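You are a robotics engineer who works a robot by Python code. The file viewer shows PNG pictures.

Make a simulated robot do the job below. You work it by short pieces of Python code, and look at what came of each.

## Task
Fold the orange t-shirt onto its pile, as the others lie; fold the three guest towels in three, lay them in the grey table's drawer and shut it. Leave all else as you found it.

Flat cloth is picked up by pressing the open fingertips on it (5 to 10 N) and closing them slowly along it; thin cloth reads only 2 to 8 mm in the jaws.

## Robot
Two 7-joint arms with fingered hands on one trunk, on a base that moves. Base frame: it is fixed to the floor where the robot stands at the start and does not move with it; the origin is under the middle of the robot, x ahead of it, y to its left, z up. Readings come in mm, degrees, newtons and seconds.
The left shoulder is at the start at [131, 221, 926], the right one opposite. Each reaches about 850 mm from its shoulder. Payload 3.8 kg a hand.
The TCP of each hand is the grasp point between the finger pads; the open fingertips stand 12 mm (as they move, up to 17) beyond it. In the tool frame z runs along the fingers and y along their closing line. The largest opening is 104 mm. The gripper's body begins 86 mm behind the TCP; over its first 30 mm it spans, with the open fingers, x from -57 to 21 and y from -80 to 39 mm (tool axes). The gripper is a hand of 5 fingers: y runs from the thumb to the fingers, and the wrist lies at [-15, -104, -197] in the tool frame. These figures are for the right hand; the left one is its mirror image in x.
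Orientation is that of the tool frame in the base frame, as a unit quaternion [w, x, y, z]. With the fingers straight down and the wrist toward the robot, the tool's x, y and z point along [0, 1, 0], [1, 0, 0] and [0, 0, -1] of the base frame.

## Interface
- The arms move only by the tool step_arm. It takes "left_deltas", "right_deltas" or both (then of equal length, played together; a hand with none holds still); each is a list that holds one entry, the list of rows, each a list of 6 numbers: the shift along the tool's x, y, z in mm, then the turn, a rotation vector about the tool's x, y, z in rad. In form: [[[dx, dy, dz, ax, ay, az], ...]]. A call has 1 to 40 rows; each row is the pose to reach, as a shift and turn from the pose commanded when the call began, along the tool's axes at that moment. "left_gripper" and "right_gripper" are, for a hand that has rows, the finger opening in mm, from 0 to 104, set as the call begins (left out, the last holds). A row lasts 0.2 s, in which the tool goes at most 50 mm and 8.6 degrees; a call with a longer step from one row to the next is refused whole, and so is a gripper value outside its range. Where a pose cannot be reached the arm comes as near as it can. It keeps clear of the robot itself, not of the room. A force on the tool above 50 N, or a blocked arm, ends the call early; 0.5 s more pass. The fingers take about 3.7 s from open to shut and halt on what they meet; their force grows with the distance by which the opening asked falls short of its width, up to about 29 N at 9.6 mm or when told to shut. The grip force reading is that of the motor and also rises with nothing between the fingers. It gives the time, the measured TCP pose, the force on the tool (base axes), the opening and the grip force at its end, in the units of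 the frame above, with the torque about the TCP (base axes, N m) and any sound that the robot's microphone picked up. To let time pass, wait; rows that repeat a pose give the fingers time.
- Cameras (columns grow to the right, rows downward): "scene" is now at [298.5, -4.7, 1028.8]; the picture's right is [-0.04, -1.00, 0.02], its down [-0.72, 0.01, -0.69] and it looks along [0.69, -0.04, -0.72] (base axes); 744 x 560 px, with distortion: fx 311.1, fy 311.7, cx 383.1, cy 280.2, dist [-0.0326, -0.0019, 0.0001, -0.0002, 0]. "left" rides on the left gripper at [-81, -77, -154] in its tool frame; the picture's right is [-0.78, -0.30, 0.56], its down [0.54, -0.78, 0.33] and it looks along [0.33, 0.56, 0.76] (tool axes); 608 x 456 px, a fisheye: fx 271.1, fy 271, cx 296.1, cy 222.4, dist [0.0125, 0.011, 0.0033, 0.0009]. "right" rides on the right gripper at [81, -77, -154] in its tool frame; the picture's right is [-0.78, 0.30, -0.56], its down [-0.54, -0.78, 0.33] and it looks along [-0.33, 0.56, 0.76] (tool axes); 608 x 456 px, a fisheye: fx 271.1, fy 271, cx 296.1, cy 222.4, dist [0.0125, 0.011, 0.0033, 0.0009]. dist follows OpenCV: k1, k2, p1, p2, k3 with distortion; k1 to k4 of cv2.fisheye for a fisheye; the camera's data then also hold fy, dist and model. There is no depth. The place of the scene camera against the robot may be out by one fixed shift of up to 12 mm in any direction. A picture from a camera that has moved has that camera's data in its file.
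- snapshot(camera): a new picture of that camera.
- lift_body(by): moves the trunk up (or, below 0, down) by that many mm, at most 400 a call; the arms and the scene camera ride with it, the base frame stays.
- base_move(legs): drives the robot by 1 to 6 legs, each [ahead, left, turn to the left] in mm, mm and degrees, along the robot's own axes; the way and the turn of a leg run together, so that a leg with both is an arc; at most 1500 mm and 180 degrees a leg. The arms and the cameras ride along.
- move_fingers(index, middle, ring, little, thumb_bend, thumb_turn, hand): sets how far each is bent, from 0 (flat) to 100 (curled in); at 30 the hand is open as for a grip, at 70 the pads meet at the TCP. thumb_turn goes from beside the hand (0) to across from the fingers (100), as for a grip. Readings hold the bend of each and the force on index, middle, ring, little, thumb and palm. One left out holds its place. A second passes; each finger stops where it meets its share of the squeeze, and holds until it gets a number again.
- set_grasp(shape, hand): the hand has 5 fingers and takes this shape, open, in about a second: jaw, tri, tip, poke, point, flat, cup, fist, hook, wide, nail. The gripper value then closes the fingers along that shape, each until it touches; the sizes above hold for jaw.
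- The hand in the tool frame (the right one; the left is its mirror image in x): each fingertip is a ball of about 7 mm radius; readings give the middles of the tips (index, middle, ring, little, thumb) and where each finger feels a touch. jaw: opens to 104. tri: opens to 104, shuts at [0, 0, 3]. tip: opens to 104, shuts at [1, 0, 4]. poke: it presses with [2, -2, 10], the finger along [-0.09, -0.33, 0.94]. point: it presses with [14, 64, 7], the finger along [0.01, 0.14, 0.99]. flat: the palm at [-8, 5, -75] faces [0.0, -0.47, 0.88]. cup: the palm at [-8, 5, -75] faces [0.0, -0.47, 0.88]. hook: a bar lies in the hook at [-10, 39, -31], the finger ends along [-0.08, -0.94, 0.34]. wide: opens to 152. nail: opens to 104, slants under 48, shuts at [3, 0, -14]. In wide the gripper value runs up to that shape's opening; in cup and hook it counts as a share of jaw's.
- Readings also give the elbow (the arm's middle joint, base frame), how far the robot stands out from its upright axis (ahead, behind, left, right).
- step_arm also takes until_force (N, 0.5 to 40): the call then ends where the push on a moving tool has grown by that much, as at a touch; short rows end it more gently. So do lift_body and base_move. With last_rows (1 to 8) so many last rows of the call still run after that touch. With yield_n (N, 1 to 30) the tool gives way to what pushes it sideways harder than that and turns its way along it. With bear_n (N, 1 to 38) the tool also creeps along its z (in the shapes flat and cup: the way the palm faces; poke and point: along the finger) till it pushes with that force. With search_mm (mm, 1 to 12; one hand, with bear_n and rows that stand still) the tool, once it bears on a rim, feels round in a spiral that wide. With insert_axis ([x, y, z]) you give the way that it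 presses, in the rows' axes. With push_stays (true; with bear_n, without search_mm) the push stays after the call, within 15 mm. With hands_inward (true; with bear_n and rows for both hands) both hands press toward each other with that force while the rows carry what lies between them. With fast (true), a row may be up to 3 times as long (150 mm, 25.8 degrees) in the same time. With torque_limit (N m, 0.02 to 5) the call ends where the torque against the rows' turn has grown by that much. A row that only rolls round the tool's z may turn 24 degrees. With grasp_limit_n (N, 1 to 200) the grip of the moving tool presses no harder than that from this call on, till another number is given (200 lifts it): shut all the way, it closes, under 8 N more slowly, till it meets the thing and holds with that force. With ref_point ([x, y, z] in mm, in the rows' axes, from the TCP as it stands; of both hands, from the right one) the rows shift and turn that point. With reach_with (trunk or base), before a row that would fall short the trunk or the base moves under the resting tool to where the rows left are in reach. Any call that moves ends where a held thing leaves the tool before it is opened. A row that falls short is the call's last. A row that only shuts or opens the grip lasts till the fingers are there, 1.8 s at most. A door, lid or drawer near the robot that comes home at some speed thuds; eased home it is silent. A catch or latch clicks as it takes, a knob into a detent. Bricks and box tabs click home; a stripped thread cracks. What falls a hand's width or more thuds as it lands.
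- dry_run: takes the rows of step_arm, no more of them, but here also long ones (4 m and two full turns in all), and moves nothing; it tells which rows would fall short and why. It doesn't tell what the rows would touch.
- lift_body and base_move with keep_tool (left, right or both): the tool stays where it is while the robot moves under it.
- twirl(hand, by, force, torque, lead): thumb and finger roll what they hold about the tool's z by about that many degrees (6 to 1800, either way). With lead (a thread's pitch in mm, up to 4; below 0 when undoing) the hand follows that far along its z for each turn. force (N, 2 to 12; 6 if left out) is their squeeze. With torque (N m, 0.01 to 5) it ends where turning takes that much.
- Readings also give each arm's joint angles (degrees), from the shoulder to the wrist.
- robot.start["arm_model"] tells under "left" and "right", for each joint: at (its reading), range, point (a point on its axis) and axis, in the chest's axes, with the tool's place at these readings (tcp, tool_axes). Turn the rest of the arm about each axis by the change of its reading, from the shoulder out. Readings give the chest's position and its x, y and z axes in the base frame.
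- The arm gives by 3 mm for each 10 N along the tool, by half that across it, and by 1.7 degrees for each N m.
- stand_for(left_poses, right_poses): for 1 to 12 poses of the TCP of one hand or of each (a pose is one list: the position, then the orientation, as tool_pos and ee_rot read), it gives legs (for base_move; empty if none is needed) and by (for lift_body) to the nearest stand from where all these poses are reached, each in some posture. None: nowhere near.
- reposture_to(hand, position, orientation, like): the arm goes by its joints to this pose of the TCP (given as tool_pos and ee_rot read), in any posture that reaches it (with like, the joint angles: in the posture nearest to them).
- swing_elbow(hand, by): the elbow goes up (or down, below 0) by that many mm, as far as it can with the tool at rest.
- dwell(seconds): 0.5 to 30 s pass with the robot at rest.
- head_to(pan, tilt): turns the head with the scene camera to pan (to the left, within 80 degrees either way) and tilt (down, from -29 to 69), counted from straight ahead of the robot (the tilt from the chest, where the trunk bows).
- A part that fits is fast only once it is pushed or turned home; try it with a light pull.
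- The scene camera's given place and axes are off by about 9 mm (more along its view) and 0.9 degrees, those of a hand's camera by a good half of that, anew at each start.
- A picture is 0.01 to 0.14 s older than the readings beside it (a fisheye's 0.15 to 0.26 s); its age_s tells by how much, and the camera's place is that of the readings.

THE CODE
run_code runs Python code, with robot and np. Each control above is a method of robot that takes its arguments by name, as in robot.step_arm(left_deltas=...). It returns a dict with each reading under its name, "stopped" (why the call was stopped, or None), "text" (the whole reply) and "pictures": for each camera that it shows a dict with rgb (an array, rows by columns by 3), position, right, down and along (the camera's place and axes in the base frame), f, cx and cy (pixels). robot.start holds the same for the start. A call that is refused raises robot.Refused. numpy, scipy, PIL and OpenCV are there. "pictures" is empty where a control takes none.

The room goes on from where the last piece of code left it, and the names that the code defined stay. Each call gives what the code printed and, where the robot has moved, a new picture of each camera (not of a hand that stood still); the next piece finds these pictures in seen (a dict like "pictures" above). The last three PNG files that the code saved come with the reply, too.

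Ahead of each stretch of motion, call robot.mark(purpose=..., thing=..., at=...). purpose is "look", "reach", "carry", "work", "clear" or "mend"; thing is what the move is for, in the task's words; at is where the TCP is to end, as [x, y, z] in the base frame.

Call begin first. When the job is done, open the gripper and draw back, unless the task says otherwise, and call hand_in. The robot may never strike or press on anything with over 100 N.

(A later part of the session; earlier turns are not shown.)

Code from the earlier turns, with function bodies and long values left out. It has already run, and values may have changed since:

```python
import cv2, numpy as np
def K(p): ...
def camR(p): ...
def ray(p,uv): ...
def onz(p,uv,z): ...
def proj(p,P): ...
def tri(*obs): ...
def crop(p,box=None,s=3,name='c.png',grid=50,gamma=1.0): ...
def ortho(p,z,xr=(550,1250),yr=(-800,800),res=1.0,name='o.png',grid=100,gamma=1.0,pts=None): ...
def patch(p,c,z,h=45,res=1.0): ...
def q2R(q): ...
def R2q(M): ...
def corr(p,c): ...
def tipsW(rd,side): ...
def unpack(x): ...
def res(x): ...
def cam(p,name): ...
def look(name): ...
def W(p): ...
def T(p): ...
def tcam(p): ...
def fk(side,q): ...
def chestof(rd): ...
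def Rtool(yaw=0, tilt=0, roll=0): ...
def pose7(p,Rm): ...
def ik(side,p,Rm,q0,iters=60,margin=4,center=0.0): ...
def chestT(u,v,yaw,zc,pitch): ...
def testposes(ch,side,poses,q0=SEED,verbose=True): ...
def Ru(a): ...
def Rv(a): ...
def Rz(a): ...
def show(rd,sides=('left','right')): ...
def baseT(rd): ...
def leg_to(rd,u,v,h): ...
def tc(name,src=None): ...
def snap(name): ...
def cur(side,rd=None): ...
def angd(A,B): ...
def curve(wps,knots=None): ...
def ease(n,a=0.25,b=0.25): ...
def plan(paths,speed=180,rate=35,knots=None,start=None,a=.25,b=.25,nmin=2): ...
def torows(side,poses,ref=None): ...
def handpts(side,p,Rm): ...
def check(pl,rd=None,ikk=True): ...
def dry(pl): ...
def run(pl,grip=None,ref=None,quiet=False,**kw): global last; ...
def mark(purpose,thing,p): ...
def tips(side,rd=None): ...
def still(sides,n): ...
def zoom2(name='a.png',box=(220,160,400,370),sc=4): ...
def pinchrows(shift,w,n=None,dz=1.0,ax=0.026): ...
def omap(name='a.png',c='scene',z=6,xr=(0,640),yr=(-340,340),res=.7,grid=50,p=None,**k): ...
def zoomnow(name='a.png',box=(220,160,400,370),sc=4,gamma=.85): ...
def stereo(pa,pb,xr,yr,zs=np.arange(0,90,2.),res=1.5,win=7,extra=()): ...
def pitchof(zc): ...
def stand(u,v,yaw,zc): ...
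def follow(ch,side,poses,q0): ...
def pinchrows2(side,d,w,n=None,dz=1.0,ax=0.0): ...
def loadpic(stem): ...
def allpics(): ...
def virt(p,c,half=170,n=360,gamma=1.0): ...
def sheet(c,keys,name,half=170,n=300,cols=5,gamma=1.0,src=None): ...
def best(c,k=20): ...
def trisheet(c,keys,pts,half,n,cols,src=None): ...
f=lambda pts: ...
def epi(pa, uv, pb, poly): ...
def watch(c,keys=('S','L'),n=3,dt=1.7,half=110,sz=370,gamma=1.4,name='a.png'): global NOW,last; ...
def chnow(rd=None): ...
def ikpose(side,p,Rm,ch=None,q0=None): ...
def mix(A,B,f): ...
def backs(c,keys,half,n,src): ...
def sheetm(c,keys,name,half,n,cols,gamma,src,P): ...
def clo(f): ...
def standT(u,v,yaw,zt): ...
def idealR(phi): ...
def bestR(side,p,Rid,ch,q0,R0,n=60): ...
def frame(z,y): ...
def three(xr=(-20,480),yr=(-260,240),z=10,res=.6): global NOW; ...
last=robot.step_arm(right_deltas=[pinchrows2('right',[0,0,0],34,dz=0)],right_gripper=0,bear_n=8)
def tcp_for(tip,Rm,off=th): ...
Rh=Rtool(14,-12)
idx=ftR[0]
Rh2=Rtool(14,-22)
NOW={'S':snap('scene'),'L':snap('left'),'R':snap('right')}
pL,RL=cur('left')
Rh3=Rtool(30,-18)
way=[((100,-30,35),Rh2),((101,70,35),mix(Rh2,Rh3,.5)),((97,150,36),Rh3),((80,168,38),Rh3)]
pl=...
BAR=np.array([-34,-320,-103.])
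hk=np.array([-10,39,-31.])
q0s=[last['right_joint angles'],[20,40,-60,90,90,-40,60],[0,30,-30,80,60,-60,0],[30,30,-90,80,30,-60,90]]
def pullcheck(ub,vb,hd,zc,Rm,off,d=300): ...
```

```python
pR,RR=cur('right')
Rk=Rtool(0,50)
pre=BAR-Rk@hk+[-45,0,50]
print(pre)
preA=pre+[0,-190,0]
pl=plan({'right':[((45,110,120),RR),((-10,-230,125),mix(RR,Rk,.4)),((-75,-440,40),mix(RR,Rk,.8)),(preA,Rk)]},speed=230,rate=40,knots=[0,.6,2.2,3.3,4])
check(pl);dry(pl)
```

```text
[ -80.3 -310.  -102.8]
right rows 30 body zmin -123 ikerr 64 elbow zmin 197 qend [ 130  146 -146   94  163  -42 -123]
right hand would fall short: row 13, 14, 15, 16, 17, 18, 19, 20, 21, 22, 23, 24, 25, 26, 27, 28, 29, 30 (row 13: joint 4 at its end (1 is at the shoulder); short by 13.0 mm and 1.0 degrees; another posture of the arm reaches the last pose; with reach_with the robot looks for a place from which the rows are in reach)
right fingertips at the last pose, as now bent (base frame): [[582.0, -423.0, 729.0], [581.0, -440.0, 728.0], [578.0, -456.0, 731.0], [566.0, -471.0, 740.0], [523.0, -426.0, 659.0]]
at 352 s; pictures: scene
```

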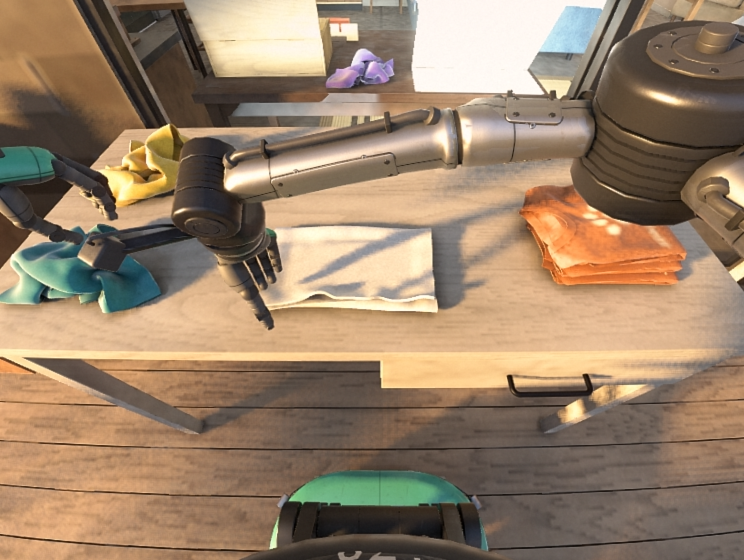

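```python
for way,kn in [([((60,110,125),RR),((100,-200,140),mix(RR,Rk,.2)),((50,-440,95),mix(RR,Rk,.45)),((-50,-495,0),mix(RR,Rk,.75)),(preA,Rk)],[0,.6,2.2,3.4,4.1,4.8]),
            ([((60,110,125),RR),((70,-200,110),mix(RR,Rtool(0,-5),.8)),((-20,-420,70),Rtool(-15,5)),((-70,-490,-20),Rtool(-10,28)),(preA,Rk)],[0,.6,2.2,3.4,4.1,4.8])]:
    pl=plan({'right':way},speed=240,rate=40,knots=kn)
    check(pl);dry(pl)
```

```text
right rows 32 body zmin -123 ikerr 48 elbow zmin 197 qend [ 130  146 -146   94  163  -42 -123]
right hand would fall short: row 26, 27, 28, 29, 30, 31, 32 (row 26: joint 2, 5 at its end (1 is at the shoulder); short by 16.0 mm and 3.0 degrees; another posture of the arm reaches the last pose; with reach_with the robot looks for a place from which the rows are in reach)
right fingertips at the last pose, as now bent (base frame): [[582.0, -423.0, 729.0], [581.0, -440.0, 728.0], [578.0, -456.0, 731.0], [566.0, -471.0, 740.0], [523.0, -426.0, 659.0]]
right rows 30 body zmin -123 ikerr 18 elbow zmin 272 qend [  37   82 -122   92  -86  -91  171]
right hand would fall short: row 17, 18, 19, 20, 21, 22, 23, 24, 25, 26, 27, 28, 29, 30 (row 17: joint 4 at its end (1 is at the shoulder); short by 12.0 mm and 1.0 degrees; another posture of the arm reaches the last pose; with reach_with the robot looks for a place from which the rows are in reach)
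right fingertips at the last pose, as now bent (base frame): [[582.0, -423.0, 729.0], [581.0, -440.0, 728.0], [578.0, -456.0, 731.0], [566.0, -471.0, 740.0], [523.0, -426.0, 659.0]]
at 352 s; pictures: scene
```

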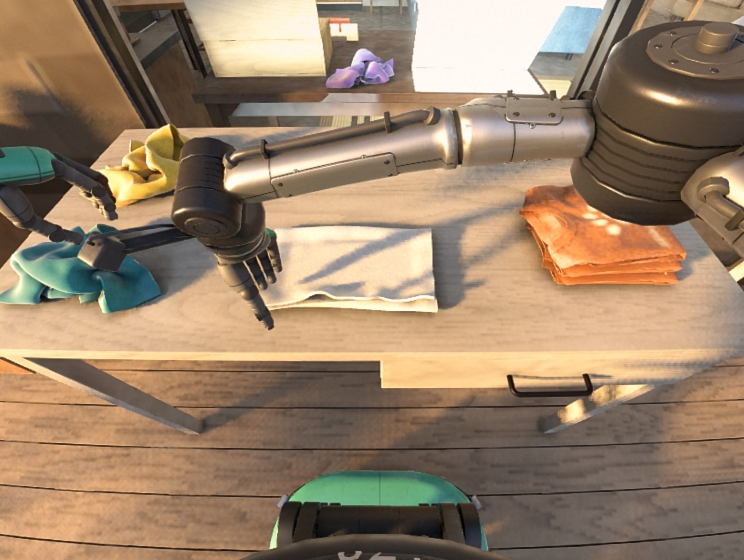

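```python
st=(-540,-75,0,343)
ch=standT(*st)
print(pullcheck(*st,Rtool(0,50),hk,290))
qn=[60,50,-60,100,40,-60,60]
for sd,p,Rm in [('left',(72,148,18),Rtool(-4,8)),('right',(70,-92,18),Rtool(4,8)),('left',(-60,-90,40),Rtool(-10,-15)),('right',(-60,-330,40),Rtool(10,-15)),('left',(-220,-90,-145),Rtool(-10,-20)),('right',(-220,-330,-145),Rtool(10,-20))]:
    e,q,el=ikpose(sd,p,Rm,ch,qn);print(sd,p,round(e),np.round(q),np.round(el))
print(leg_to(last,-540,-75,0))
```

```text
(0, -31, [6, 38, -44, 83, -96, -44, 137], [-29, 50, -51, 99, -109, -76, 141], [-598.0, -506.0, 163.0])
left (72, 148, 18) 0 [ 59.  52. -63.  97.  36. -53.  47.] [-327.  361.  222.]
right (70, -92, 18) 0 [ 65.  23. -71.  88.  21. -69.  61.] [-251. -384.  193.]
left (-60, -90, 40) 0 [ 76.  24. -79. 100.  51. -85.  63.] [-230.  238.  238.]
right (-60, -330, 40) 0 [ 63.  67. -63. 112.  63. -71.  35.] [-368. -554.  268.]
left (-220, -90, -145) 0 [ 44.  26. -83. 107.  23. -81.  71.] [-327.  247.  116.]
right (-220, -330, -145) 0 [ 33.  73. -71. 120.  35. -52.  52.] [-434. -567.  240.]
[-197.97457659461725, -45.916648720180014, 0.7799999999999998]
at 352 s; pictures: none, as the robot has not moved
```

```python
mark('reach',"the grey table's drawer (handle)",BAR)
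last=robot.base_move(legs=[leg_to(last,-540,-75,0)]);show(last,['left','right']);print(baseT(last))
NOW={'S':snap('scene'),'L':snap('left'),'R':snap('right')}
sheetm((-30,-330,-100),['S','R'],'a.png',130,700,2,1.0,NOW,[(-34,-262,-103),(-34,-397,-103),(0,-262,-103),(0,-397,-103)])
pR,RR=cur('right')
pre=BAR-Rk@hk+[-40,-8,55]
pl=plan({'right':[((-120,-130,20),mix(RR,Rk,.5)),(pre,Rk)]},speed=220,rate=40)
check(pl);dry(pl)
```

```text
t 354.6 stopped None base [106.5, 33.8, -3.9] trunk [-216.0, 240.0] chest [-531.1  -72.5  343.8] pitch 8.8 out [520.0, 370.0, 570.0, 360.0]
  left [-93.4 321.7 156.4] F [-0.3  0.4 -0.2] w 35.1 g 0.1 ff [0.0, 0.1, 0.0, 0.0, 0.1, 0.1] q [ 63 103 -60 110 125 -44 -43] elb [-518  439  374]
  right [-157.5  103.4   56.1] F [ 0.   0.  -0.3] w 73.2 g 0.1 ff [0.0, 0.1, 0.1, 0.0, 0.0, 0.0] q [ 101   -2 -102   90   75  -69   66] elb [-201 -252  343]
[-549.6  -71.     0. ]
right rows 14 body zmin -118 ikerr 0 elbow zmin 233 qend [  75   48 -141  102  -50  -88  146]
every row is in reach
right fingertips at the last pose, as now bent (base frame): [[594.0, -241.0, 734.0], [594.0, -258.0, 733.0], [590.0, -274.0, 737.0], [579.0, -290.0, 746.0], [535.0, -243.0, 664.0]]
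at 355 s; pictures: scene, right, left, a.png
```

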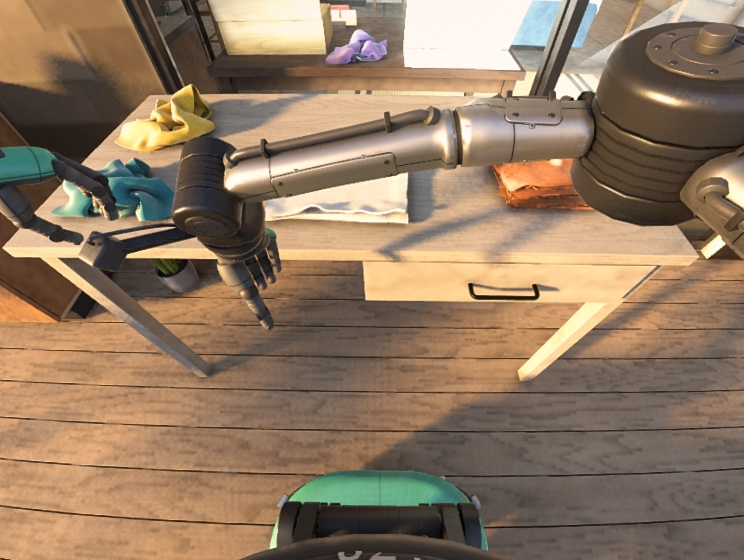

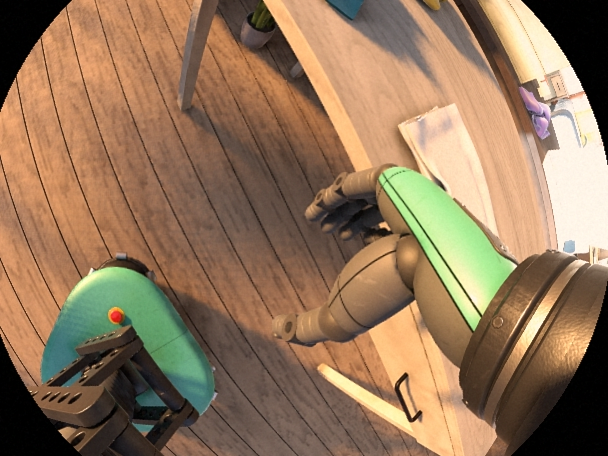

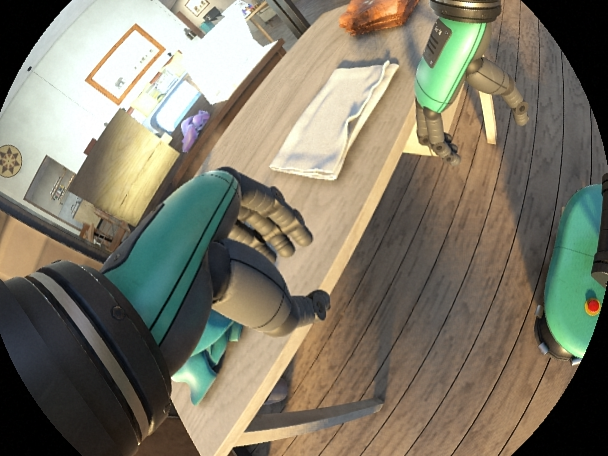

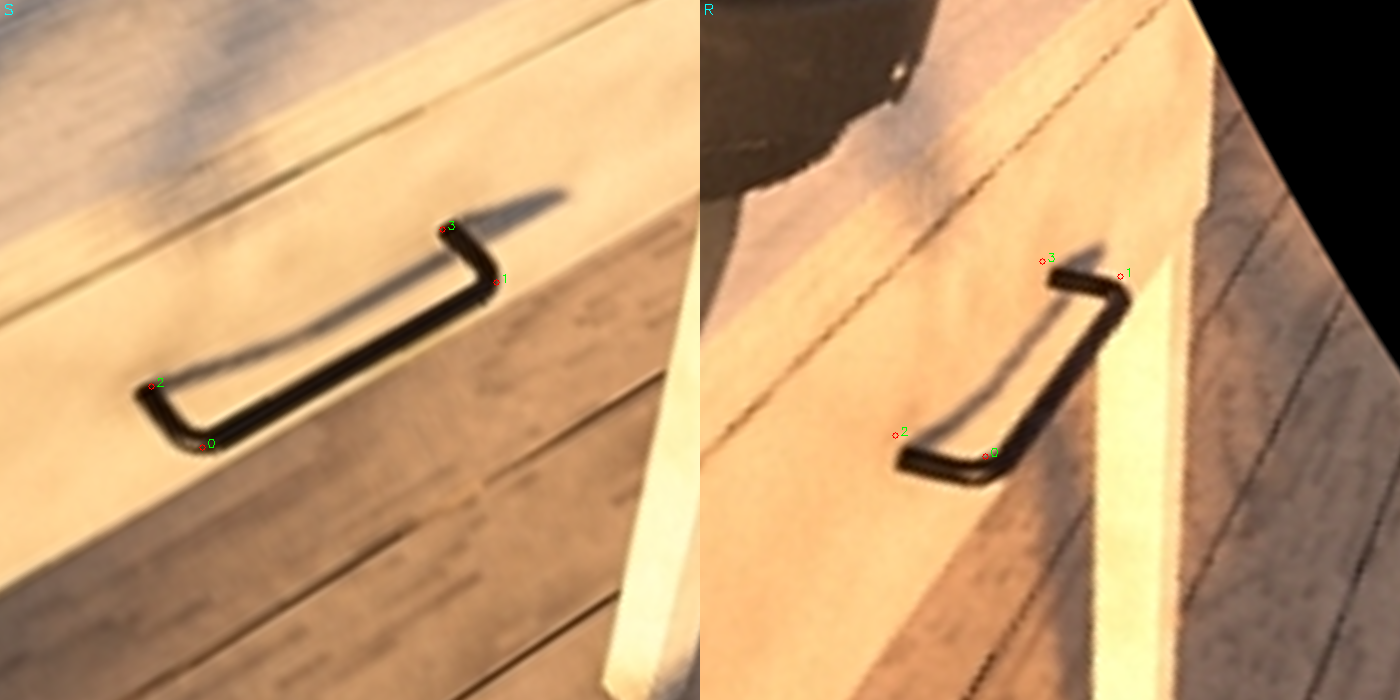

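```python
G0=BAR-Rk@hk+[0,-8,0]
pl2=plan({'right':[((-120,-130,20),mix(RR,Rk,.5)),(pre,Rk),(G0,Rk),(G0+[-290,0,0],Rk)]},speed=240,rate=40)
check(pl2);dry(pl2)
```

```text
right rows 28 body zmin -173 ikerr 0 elbow zmin 145 qend [  38   49 -136   99  -71 -113  142]
every row is in reach
right fingertips at the last pose, as now bent (base frame): [[345.0, -224.0, 679.0], [344.0, -241.0, 679.0], [341.0, -257.0, 682.0], [329.0, -272.0, 691.0], [286.0, -226.0, 609.0]]
at 355 s; pictures: scene
```

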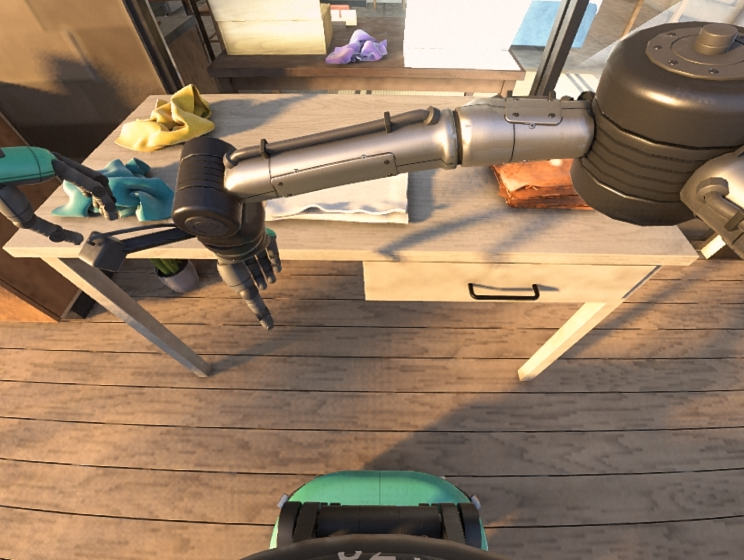

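```python
run(pl)
last=robot.set_grasp(shape='hook',hand='right');show(last,['right'])
print(last['right_fingertips'],last['right_bend']);print(tips('right'))
NOW={'S':snap('scene'),'L':snap('left'),'R':snap('right')}
sheetm((-40,-330,-90),['S','R'],'a.png',110,700,2,1.0,NOW,[(-34,-262,-103),(-34,-397,-103),(0,-262,-103),(0,-397,-103)]+list(tips('right')))
```

```text
t 357.9 stopped None base [106.6, 33.8, -3.9] trunk [-216.0, 240.0] chest [-531.5  -72.7  343.7] pitch 8.7 out [520.0, 370.0, 570.0, 530.0]
  right [ -76.2 -318.3  -97.7] F [-1.1 -0.2  0. ] w 73.2 g 0.0 ff [0.0, 0.0, 0.1, 0.0, 0.0, 0.0] q [  61   56 -122  102  -59  -79  140] elb [-355 -522  213]
   right off [-0.9 -0.3  0.1] ang 0.3
t 359.5 stopped None base [106.6, 33.8, -3.9] trunk [-216.0, 240.0] chest [-531.4  -72.6  343.7] pitch 8.7 out [520.0, 370.0, 570.0, 530.0]
  right [ -75.7 -318.1  -97.5] F [-1.1 -0.1  0.1] w 40.1 g 0.0 ff [0.0, 0.0, 0.0, 0.0, 0.0, 0.0] q [  61   56 -122  102  -59  -79  139] elb [-355 -522  213]
[[7.9, 34.5, -17.1], [-9.5, 38.0, -10.1], [-27.9, 34.3, -14.2], [-46.6, 25.5, -27.9], [49.5, 48.5, -42.1]] [58.0, 52.0, 54.0, 63.0, 75.0, 16.0]
[[ -66.5 -310.1  -60.1]
 [ -58.9 -327.5  -61.9]
 [ -64.4 -345.9  -62.1]
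 [ -80.5 -364.7  -59.9]
 [ -76.7 -268.5  -33.4]]
at 359 s; pictures: scene, right, a.png
```

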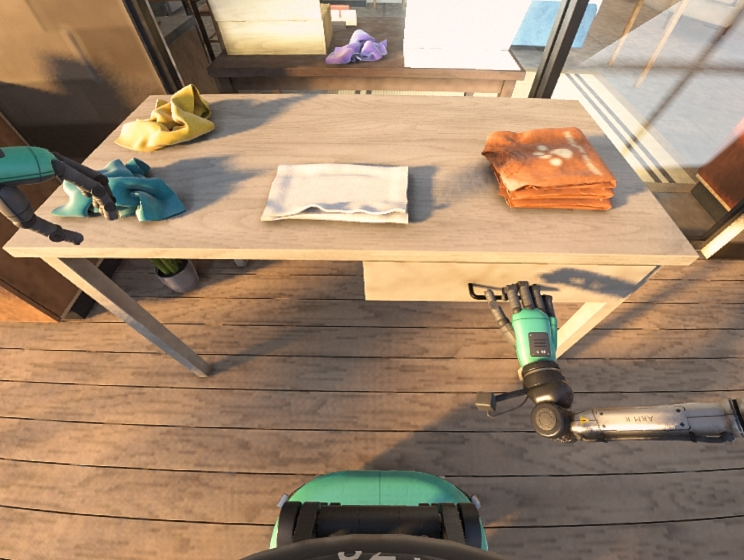

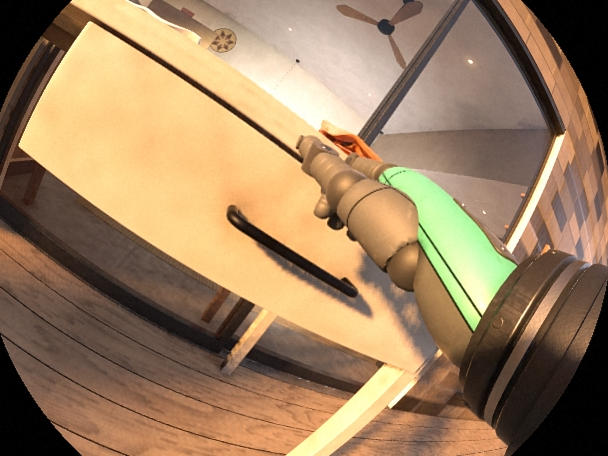

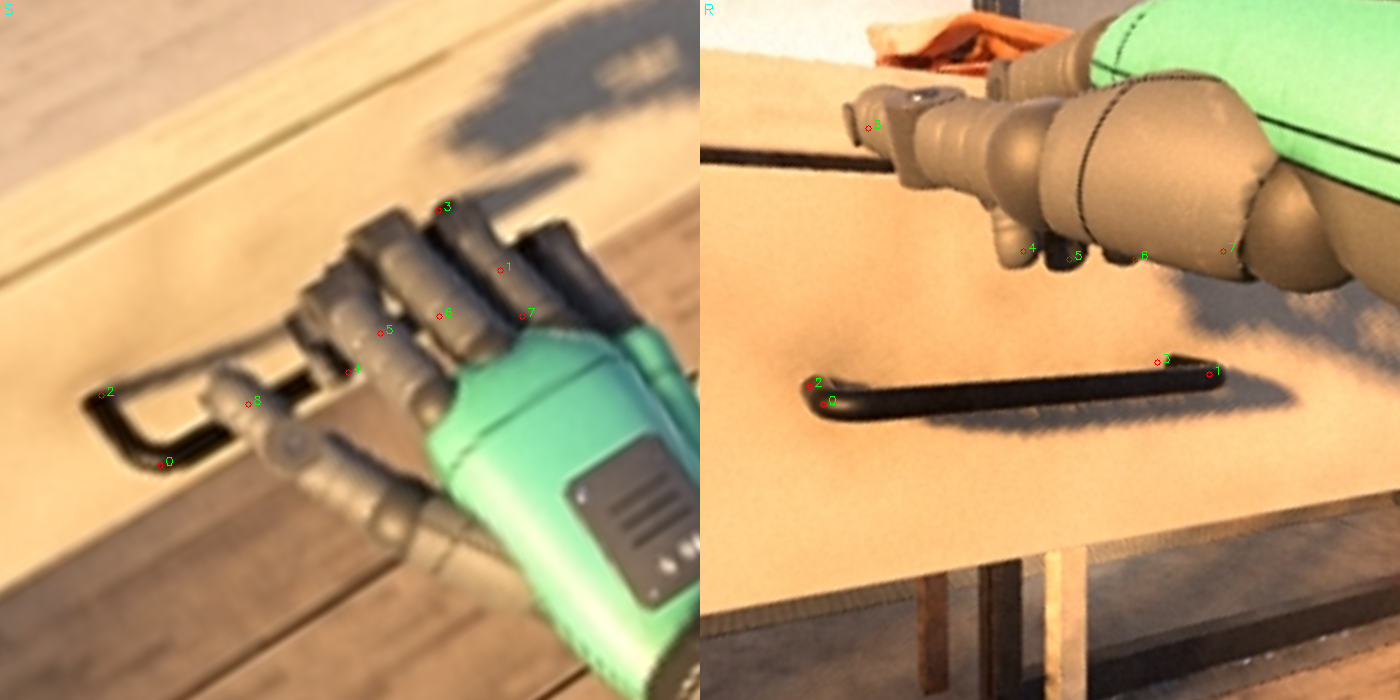

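```python
mid=np.array(last['right_fingertips'][1]);Rk2=Rtool(-4,56)
pR,RR=cur('right')
A_=tcp_for((-17,-324,-76),Rk2,mid);B_=tcp_for((-17,-324,-112),Rk2,mid)
pl=plan({'right':[(A_+[-8,0,6],Rk2),(A_+[0,0,-6],Rk2)]},speed=70)
run(pl,quiet=True);show(last,['right'])
run(plan({'right':[(B_,Rk2)]},speed=40),until_force=7)
print(tips('right'))
NOW={'S':snap('scene'),'L':snap('left'),'R':snap('right')}
sheetm((-30,-330,-100),['S','R'],'a.png',90,700,2,1.0,NOW,[(-34,-262,-103),(-34,-397,-103)]+list(tips('right')))
```

```text
t 361.0 stopped None base [106.6, 33.8, -3.9] trunk [-216.0, 240.0] chest [-531.6  -72.6  344.3] pitch 8.7 out [550.0, 370.0, 570.0, 480.0]
  right [ -28.8 -313.7 -118.8] F [-1.3 -0.2  0.3] w 39.9 g 0.1 ff [0.0, 0.0, 0.0, 0.0, 0.1, 0.0] q [  57   44 -118   85  -56  -84  144] elb [-331 -479  178]
t 362.8 stopped stopped in row 5 (right hand): the force on the tool changed by as much as was asked; the commanded pose now lies on the row's line, as far along as the tool got base [106.6, 33.8, -3.9] trunk [-216.0, 240.0] chest [-532.2  -72.7  344.2] pitch 8.7 out [540.0, 370.0, 570.0, 470.0]
  right [ -31.  -314.6 -137.9] F [-3.4 -1.2  2.4] w 39.7 g 0.0 ff [0.0, 0.1, 2.9, 5.8, 0.0, 0.0] q [  54   42 -117   80  -57  -84  146] elb [-333 -468  165]
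   right off [-1.8 -0.9 11.3] ang 0.6
['right_touch: [-, -, [-28.9, 27.5, -17.9], [-43.2, 24.5, -25.9], -]', "stopped in row 5 (right hand): the force on the tool changed by as much as was asked; the commanded pose now lies on the row's line, as far along as the tool got"]
[[ -26.4 -307.  -101.3]
 [ -19.4 -325.6 -101.3]
 [ -28.  -343.2 -102.9]
 [ -48.8 -359.2 -102.6]
 [ -33.8 -263.8  -74.7]]
at 363 s; pictures: scene, right, a.png
```

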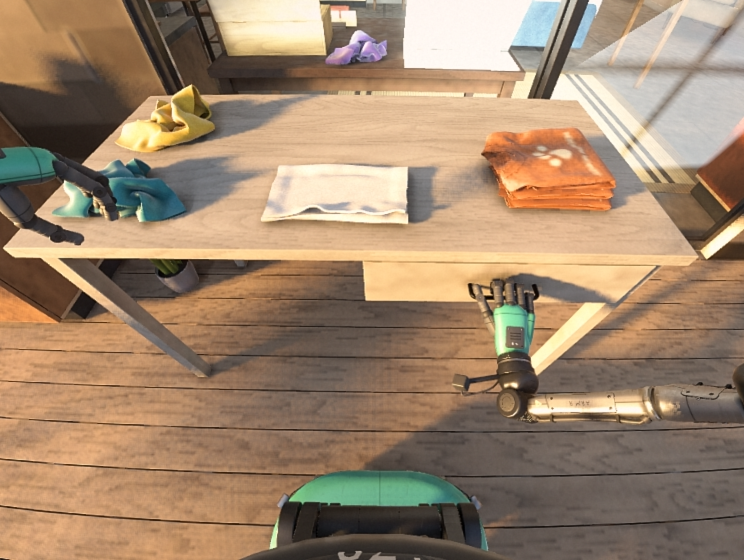

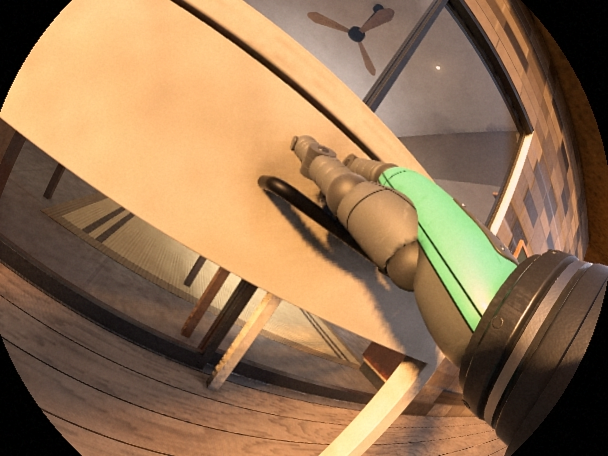

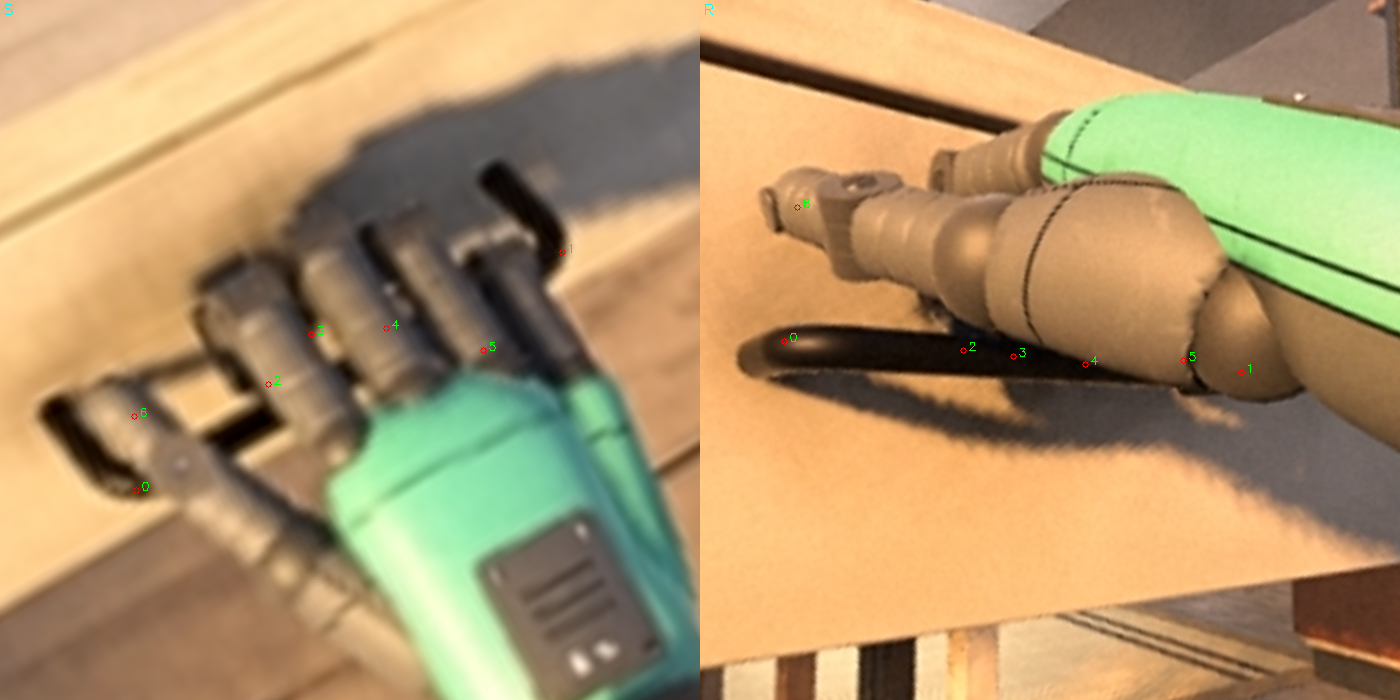

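```python
last=robot.move_fingers(hand='right',index=55,ring=51,little=82);show(last,['right'])
print(last['right_bend'],last.get('right_touch'));print(tips('right'))
pR,RR=cur('right')
run(plan({'right':[(pR+[0,0,-14],RR)]},speed=30),until_force=7)
print(tips('right'))
```

```text
t 364.1 stopped None base [106.7, 33.8, -3.9] trunk [-216.0, 240.0] chest [-531.4  -72.5  344.3] pitch 8.7 out [550.0, 370.0, 570.0, 470.0]
  right [ -28.5 -313.7 -138.1] F [0.8 0.1 2.2] w 51.9 g 1.6 ff [2.7, 0.0, 0.0, 0.0, 0.0, 0.1] q [  54   42 -117   80  -57  -83  146] elb [-331 -468  165]
[72.0, 53.0, 52.0, 76.0, 34.0, 13.0] [[6.8, 26.6, -23.4], None, None, None, None]
[[ -26.3 -307.7 -123.7]
 [ -16.8 -324.8 -101.5]
 [ -17.  -341.7 -106.3]
 [ -51.8 -356.6 -124.3]
 [ -31.5 -263.2  -74.6]]
t 365.6 stopped stopped in row 3 (right hand): the force on the tool changed by as much as was asked; the commanded pose now lies on the row's line, as far along as the tool got base [106.7, 33.9, -3.9] trunk [-216.0, 240.0] chest [-532.5  -71.7  344.4] pitch 8.6 out [550.0, 370.0, 570.0, 470.0]
  right [ -27.5 -311.9 -144.7] F [ 1.5  2.2 11.7] w 54.0 g 13.2 ff [24.4, 1.3, 0.1, 0.0, 0.1, 0.1] q [  54   41 -116   78  -57  -83  147] elb [-332 -463  160]
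   right off [1.  1.8 7.4] ang 0.3
['right_touch: [[7.2, 30.9, -28.9], [-9.9, 57.5, -9.9], -, -, -]', "stopped in row 3 (right hand): the force on the tool changed by as much as was asked; the commanded pose now lies on the row's line, as far along as the tool got"]
[[ -11.  -307.9 -128.8]
 [ -17.  -322.7 -108.9]
 [ -15.8 -339.9 -113. ]
 [ -63.7 -349.2 -137. ]
 [ -30.6 -261.6  -81.1]]
at 366 s; pictures: scene, right
```

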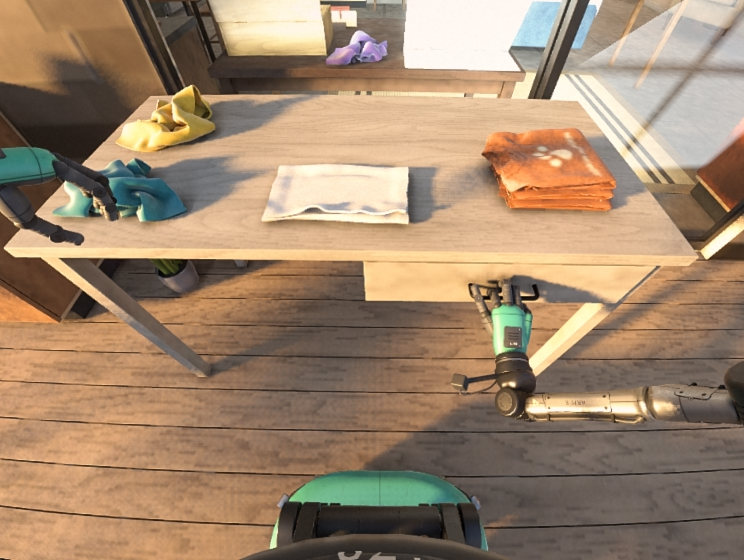

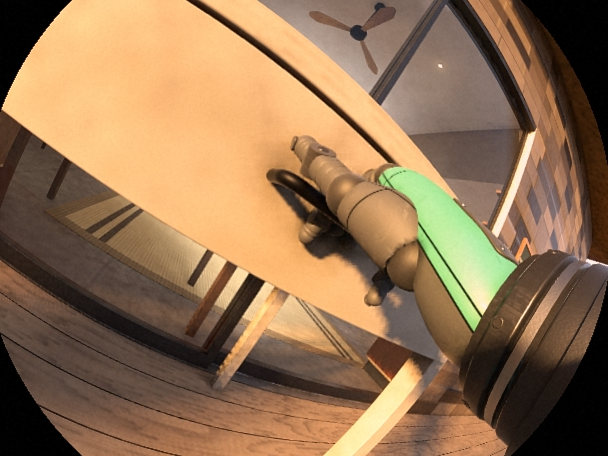

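```python
pR,RR=cur('right')
mark('work',"the grey table's drawer (open it)",pR+[-290,0,0])
pl=plan({'right':[(pR+[-12,0,3],RR),(pR+[-195,0,3],RR)]},speed=85,a=.35,b=.25,knots=[0,12,195])
check(pl)
run(pl);print(tips('right'))
```

```text
right rows 16 body zmin -172 ikerr 0 elbow zmin 151 qend [  41   48 -125   96  -68 -106  141]
t 369.3 stopped None base [106.6, 33.9, -3.9] trunk [-216.0, 240.0] chest [-530.8  -72.   344.6] pitch 8.7 out [520.0, 370.0, 570.0, 510.0]
  right [-217.9 -311.5 -143.5] F [12.5  1.9 10.1] w 53.8 g 15.8 ff [17.4, 5.6, 7.8, 0.0, 0.0, 0.0] q [  33   52 -113   96  -74  -99  139] elb [-419 -505  149]
   right off [ 4.6  0.4 -1.8] ang 0.6
['right_touch: [[1.5, 39.2, -19.1], [-9.3, 38.6, -13.6], [-29.8, 37.6, -14.5], -, -]']
[[-189.2 -314.5 -111.9]
 [-205.  -323.4 -106.6]
 [-204.1 -340.4 -111.9]
 [-253.9 -348.9 -135.3]
 [-220.8 -260.7  -80.3]]
at 369 s; pictures: scene, right
```

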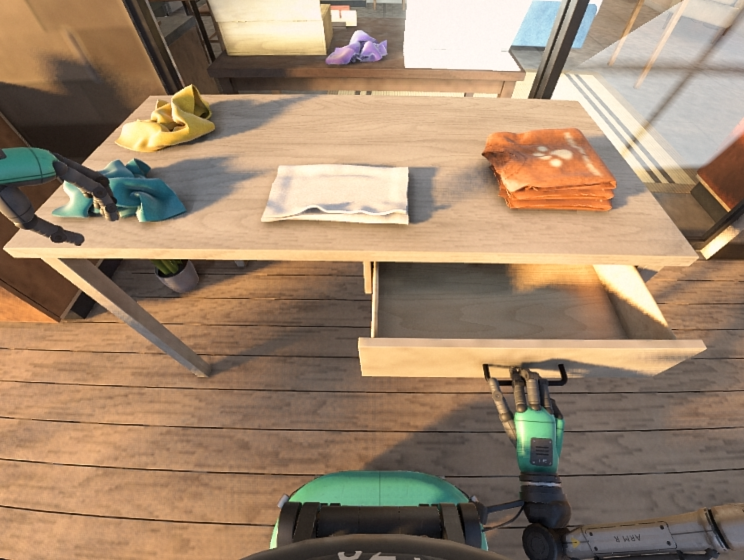

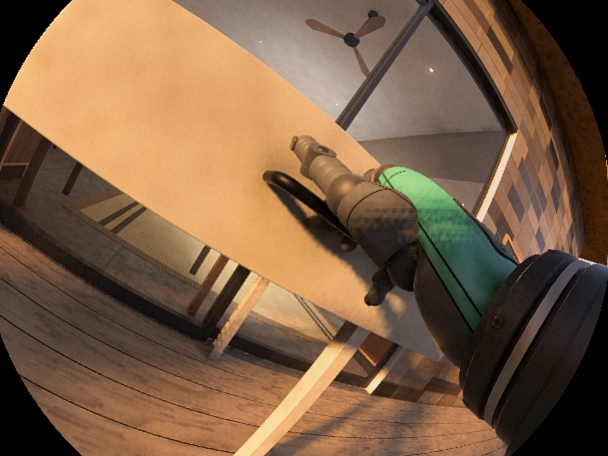

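```python
pR,RR=cur('right')
pl=plan({'right':[(pR+[-112,0,-2],RR)]},speed=85)
check(pl)
run(pl,until_force=16);print(tips('right'))
NOW={'S':snap('scene'),'L':snap('left'),'R':snap('right')}
crop(NOW['S'],(330,240,744,480),3,'a.png',gamma=1.0)
```

```text
right rows 9 body zmin -173 ikerr 0 elbow zmin 133 qend [  22   50 -118   95  -81 -112  138]
t 374.2 stopped None base [106.6, 33.8, -3.9] trunk [-216.0, 240.0] chest [-531.3  -71.7  344.5] pitch 8.7 out [520.0, 370.0, 570.0, 510.0]
  right [-330.7 -311.3 -144.3] F [11.5 -0.3 21.4] w 54.0 g 29.8 ff [41.2, 6.1, 12.8, 0.0, 0.0, 0.0] q [   7   53  -98   95  -91 -103  138] elb [-501 -510  140]
   right off [-0.8  0.2  1.2] ang 0.3
['right_touch: [[1.1, 40.3, -20.3], [-9.4, 41.4, -12.3], [-29.3, 39.2, -15.1], -, -]']
[[-302.5 -314.4 -111.8]
 [-318.  -322.3 -106.1]
 [-317.5 -339.9 -111.1]
 [-366.5 -348.9 -136.2]
 [-333.8 -260.7  -81. ]]
at 374 s; pictures: scene, right, a.png
```

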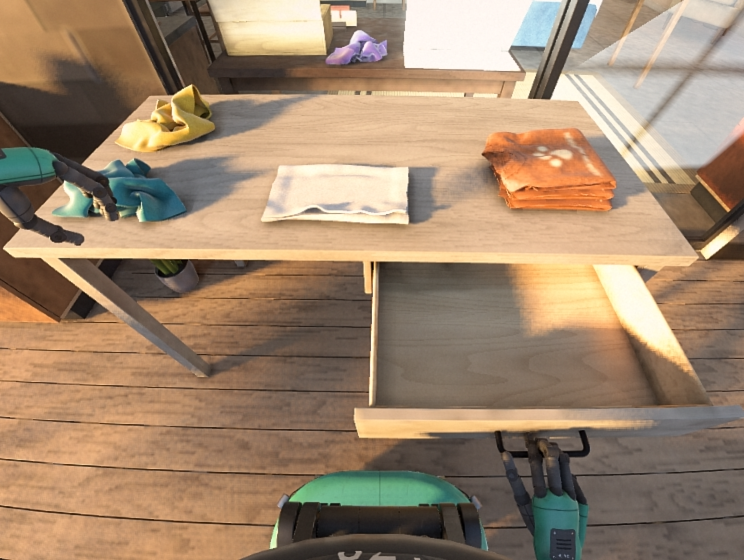

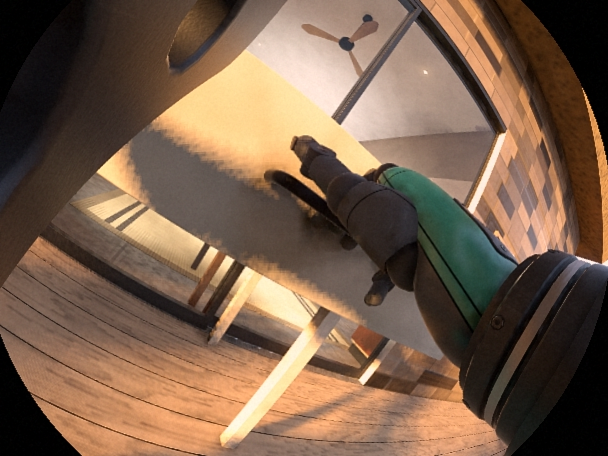

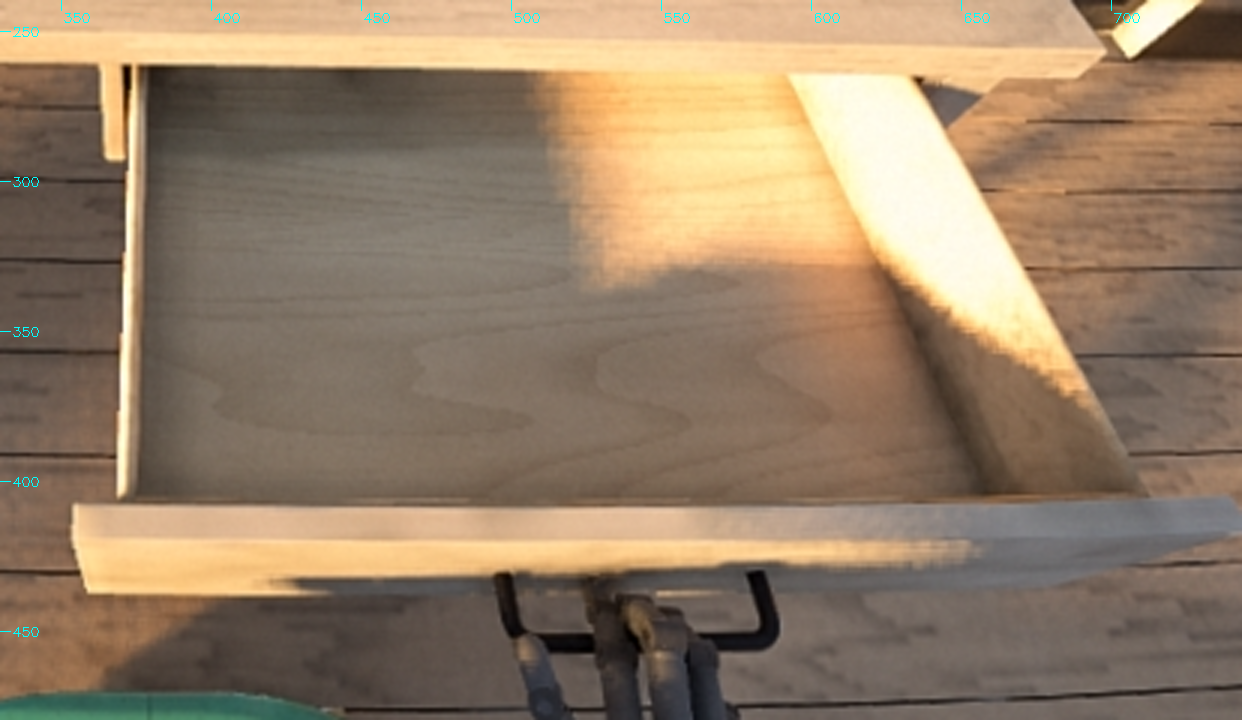

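```python
S_=NOW['S']
print('panel top outer',onz(S_,(355,419),-29),onz(S_,(700,418),-29))
print('panel top inner',onz(S_,(355,407.5),-29),onz(S_,(735,405),-29))
for z in (-45,-55,-65): print(z,'left wall',onz(S_,(375,403),z),onz(S_,(378,262),z),'right wall top',onz(S_,(711,403),z),onz(S_,(636,266),z))
for z in (-150,-160,-170): print(z,'right floor',onz(S_,(656,403),z),onz(S_,(592,265),z))
pR,RR=cur('right')
mark('clear',"the grey table's drawer (let go of the handle)",pR+[-15,0,150])
pl=plan({'right':[(pR+[4,0,22],RR),(pR+[-6,0,70],RR),(pR+[0,0,150],RR)]},speed=130)
check(pl);dry(pl)
```

```text
panel top outer [[-290.2  -33.8  -29. ]] [[-291.2 -543.5  -29. ]]
panel top inner [[-274.5  -32.9  -29. ]] [[-274.2 -613.   -29. ]]
-45 left wall [[-263.7  -61.4  -45. ]] [[ 10.9 -60.7 -45. ]] right wall top [[-266.  -591.4  -45. ]] [[  10.  -595.4  -45. ]]
-55 left wall [[-261.1  -61.2  -55. ]] [[ 19.2 -60.5 -55. ]] right wall top [[-263.5 -602.1  -55. ]] [[  18.2 -606.2  -55. ]]
-65 left wall [[-258.5  -61.   -65. ]] [[ 27.4 -60.3 -65. ]] right wall top [[-260.9 -612.8  -65. ]] [[  26.4 -617.   -65. ]]
-150 right floor [[-237.  -590.9 -150. ]] [[  97.3 -593.7 -150. ]]
-160 right floor [[-234.5 -599.7 -160. ]] [[ 105.5 -602.6 -160. ]]
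-170 right floor [[-231.9 -608.5 -170. ]] [[ 113.7 -611.4 -170. ]]
right rows 8 body zmin -164 ikerr 0 elbow zmin 145 qend [   7   75 -101  131  -98 -103  123]
every row is in reach
right fingertips at the last pose, as now bent (base frame): [[330.0, -226.0, 832.0], [314.0, -234.0, 837.0], [312.0, -251.0, 832.0], [263.0, -257.0, 807.0], [302.0, -171.0, 863.0]]
at 374 s; pictures: scene
```

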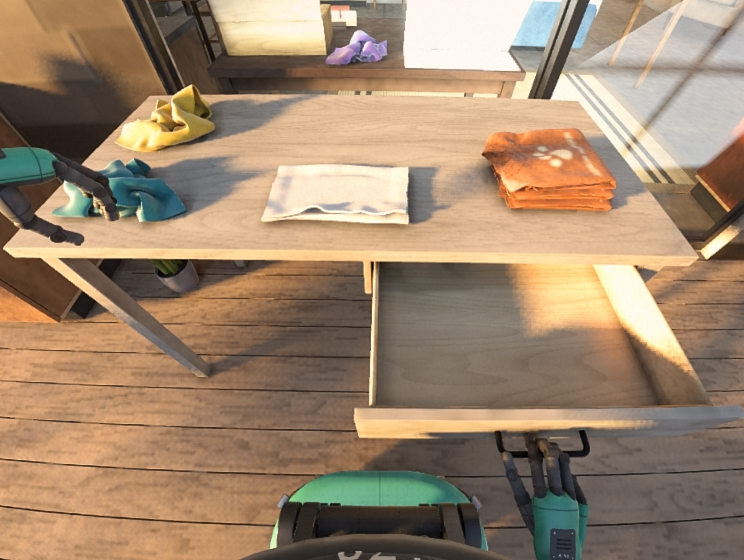

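```python
pL,RL=cur('left')
RLk=Rtool(-6,9);RRk=Rtool(4,9)
Rw=[(pR+[5,0,25],RR),(pR+[0,0,85],RR),((-305,-315,15),Rtool(0,52)),((-150,-280,55),Rtool(8,35)),((20,-140,75),Rtool(6,15)),((78,-92,68),RRk)]
Lw=[(pL,RL),(pL,RL),(pL+[5,-4,0],RL),((-30,270,140),mix(RL,RLk,.3)),((50,175,95),mix(RL,RLk,.8)),((82,144,68),RLk)]
pl=plan({'right':Rw,'left':Lw},speed=240,rate=40,knots=[0,.5,1.0,1.5,2.4,3.5,4.1],a=.1,b=.15)
check(pl);dry(pl)
for p,Rm in pl['right']:
    h=handpts('right',p,Rm);m=(h[:,0]>-300)&(h[:,0]<-255)
    if m.any() and h[m,2].min()<0: print(np.round(p),np.round(h[m][h[m,2].argmin()]))
```

```text
right rows 22 body zmin -171 ikerr 19 elbow zmin 141 qend [ 72  24 -71  90  26 -71  61]
left rows 22 body zmin 107 ikerr 0 elbow zmin 233 qend [ 63  51 -59  98  40 -57  41]
right hand would fall short: row 10, 11, 12, 13, 14, 15, 16, 17, 18, 19, 20, 21 (row 10: joint 4 at its end (1 is at the shoulder); short by 9.0 mm and 1.0 degrees; another posture of the arm reaches the last pose; with reach_with the robot looks for a place from which the rows are in reach)
left fingertips at the last pose, as now bent (base frame): [[774.0, 194.0, 868.0], [777.0, 211.0, 869.0], [780.0, 227.0, 872.0], [782.0, 242.0, 884.0], [727.0, 208.0, 861.0]]
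right fingertips at the last pose, as now bent (base frame): [[769.0, -36.0, 866.0], [763.0, -46.0, 880.0], [759.0, -63.0, 876.0], [709.0, -75.0, 894.0], [768.0, 15.0, 912.0]]
[-326. -311. -124.] [-300. -324. -106.]
[-285. -313.   27.] [-297. -313.   -2.]
at 374 s; pictures: scene
```

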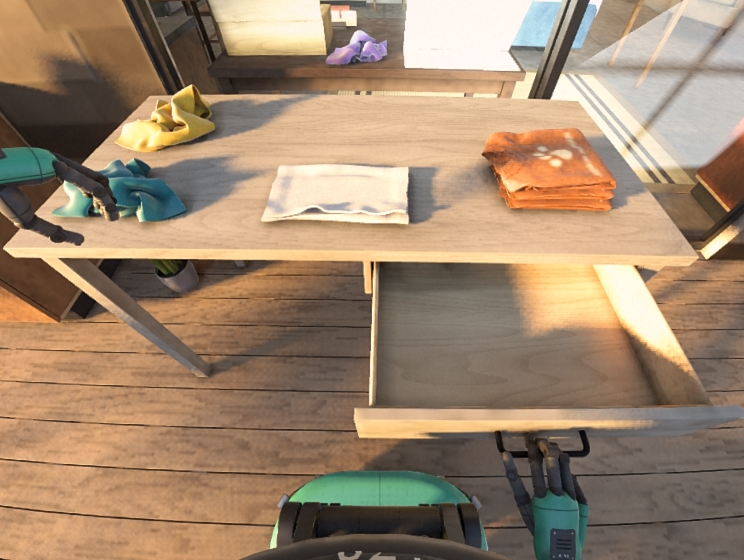

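```python
Rw=[(pR+[5,0,25],RR),(pR+[0,0,85],RR),((-310,-330,12),Rtool(0,58)),((-160,-320,30),Rtool(10,55)),((-10,-190,62),Rtool(10,28)),((78,-92,68),RRk)]
pl=plan({'right':Rw,'left':Lw},speed=240,rate=40,knots=[0,.5,1.0,1.5,2.4,3.5,4.3],a=.1,b=.15)
check(pl);dry(pl)
for p,Rm in pl['right']:
    h=handpts('right',p,Rm);m=(h[:,0]>-300)&(h[:,0]<-255)
    if m.any() and h[m,2].min()<0: print(np.round(p),np.round(h[m][h[m,2].argmin()]))
```

```text
right rows 21 body zmin -170 ikerr 0 elbow zmin 141 qend [ 72  24 -71  90  26 -71  61]
left rows 21 body zmin 107 ikerr 0 elbow zmin 232 qend [ 63  51 -59  98  40 -57  41]
every row is in reach
left fingertips at the last pose, as now bent (base frame): [[774.0, 194.0, 868.0], [777.0, 211.0, 869.0], [780.0, 227.0, 872.0], [782.0, 242.0, 884.0], [727.0, 208.0, 861.0]]
right fingertips at the last pose, as now bent (base frame): [[769.0, -36.0, 866.0], [763.0, -46.0, 880.0], [759.0, -63.0, 876.0], [709.0, -75.0, 894.0], [768.0, 15.0, 912.0]]
[-326. -311. -121.] [-300. -324. -103.]
[-262. -328.   21.] [-270. -329.   -9.]
[-217. -325.   25.] [-296. -334.   -4.]
at 374 s; pictures: scene
```

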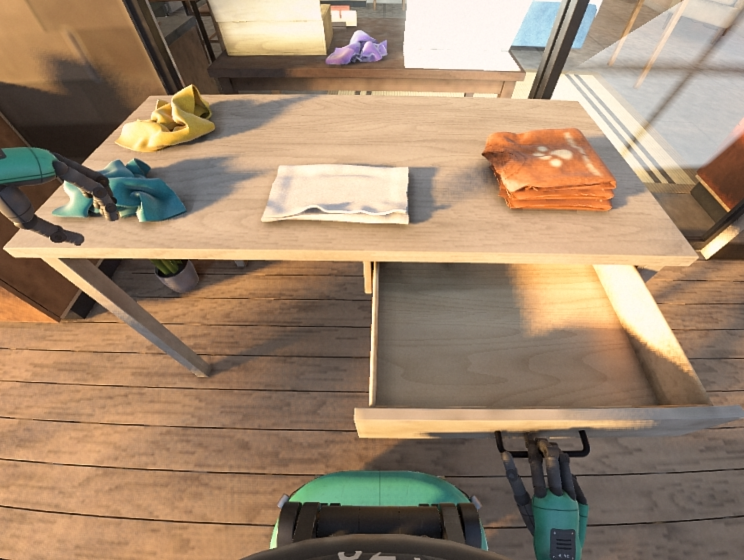

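```python
run(plan({'right':[(pR+[6,0,22],RR),(pR+[4,0,58],RR)]},speed=70))
print(tips('right'))
if np.linalg.norm(last['right_wrist_force'])<4:
    pR,RR=cur('right')
    Rw=[((-312,-328,10),Rtool(0,58)),((-160,-320,32),Rtool(10,55)),((-10,-190,64),Rtool(10,28)),((78,-92,72),RRk)]
    Lw=[(pL+[5,-4,0],RL),((-30,270,140),mix(RL,RLk,.3)),((50,175,95),mix(RL,RLk,.8)),((82,144,72),RLk)]
    pl=plan({'right':Rw,'left':Lw},speed=240,rate=40,knots=[0,.7,1.6,2.7,3.5],a=.15,b=.15)
    mark('reach','white guest towel (near edge of the folded packet)',(74,-92,20))
    run(pl,grip={'left':52})
    last=robot.set_grasp(shape='jaw',hand='right');show(last,['right'])
    three(xr=(0,300),yr=(-200,240),z=15,res=.5)
```

```text
t 375.9 stopped None base [106.6, 33.8, -3.9] trunk [-216.0, 240.0] chest [-531.7  -72.4  344.6] pitch 8.7 out [520.0, 370.0, 570.0, 530.0]
  right [-333.1 -312.3  -92.1] F [-1.2 -0.1  0.1] w 56.0 g 0.0 ff [0.1, 0.0, 0.0, 0.1, 0.0, 0.0] q [   6   60  -98  108  -93 -104  132] elb [-501 -534  170]
   right off [-6.4 -1.  -5.8] ang 0.7
[[-309.5 -315.2  -66.9]
 [-322.9 -323.3  -55.9]
 [-319.1 -340.   -65.6]
 [-369.4 -349.5  -84.1]
 [-336.1 -261.5  -28.9]]
t 380.1 stopped None base [106.6, 33.8, -3.9] trunk [-216.0, 240.0] chest [-531.4  -72.7  343.8] pitch 8.8 out [700.0, 370.0, 510.0, 390.0]
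  right [ 78.4 -92.5  73. ] F [-0.5  0.1 -0.1] w 56.0 g 0.0 ff [0.0, 0.0, 0.1, 0.1, 0.1, 0.0] q [ 72  24 -70  90  27 -72  60] elb [-239 -387  222]
  left [ 82.3 143.4  72.1] F [-0.3  0.5 -0.4] w 50.7 g 0.1 ff [0.0, 0.0, 0.0, 0.0, 0.0, 0.1] q [ 63  51 -58  98  41 -58  40] elb [-319  360  232]
   right off [ 0.4 -0.5  1. ] ang 0.2
   left off [ 0.3 -0.6  0.1] ang 0.4
t 381.0 stopped None base [106.6, 33.8, -3.9] trunk [-216.0, 240.0] chest [-531.3  -72.6  343.8] pitch 8.8 out [700.0, 370.0, 510.0, 390.0]
  right [ 78.2 -92.3  72.7] F [-0.5 -0.   0. ] w 99.4 g 0.0 ff [0.0, 0.1, 0.1, 0.0, 0.0, 0.0] q [ 72  24 -70  90  27 -72  60] elb [-239 -388  222]
at 381 s; pictures: scene, right, left, a.png, b.png, c.png
```

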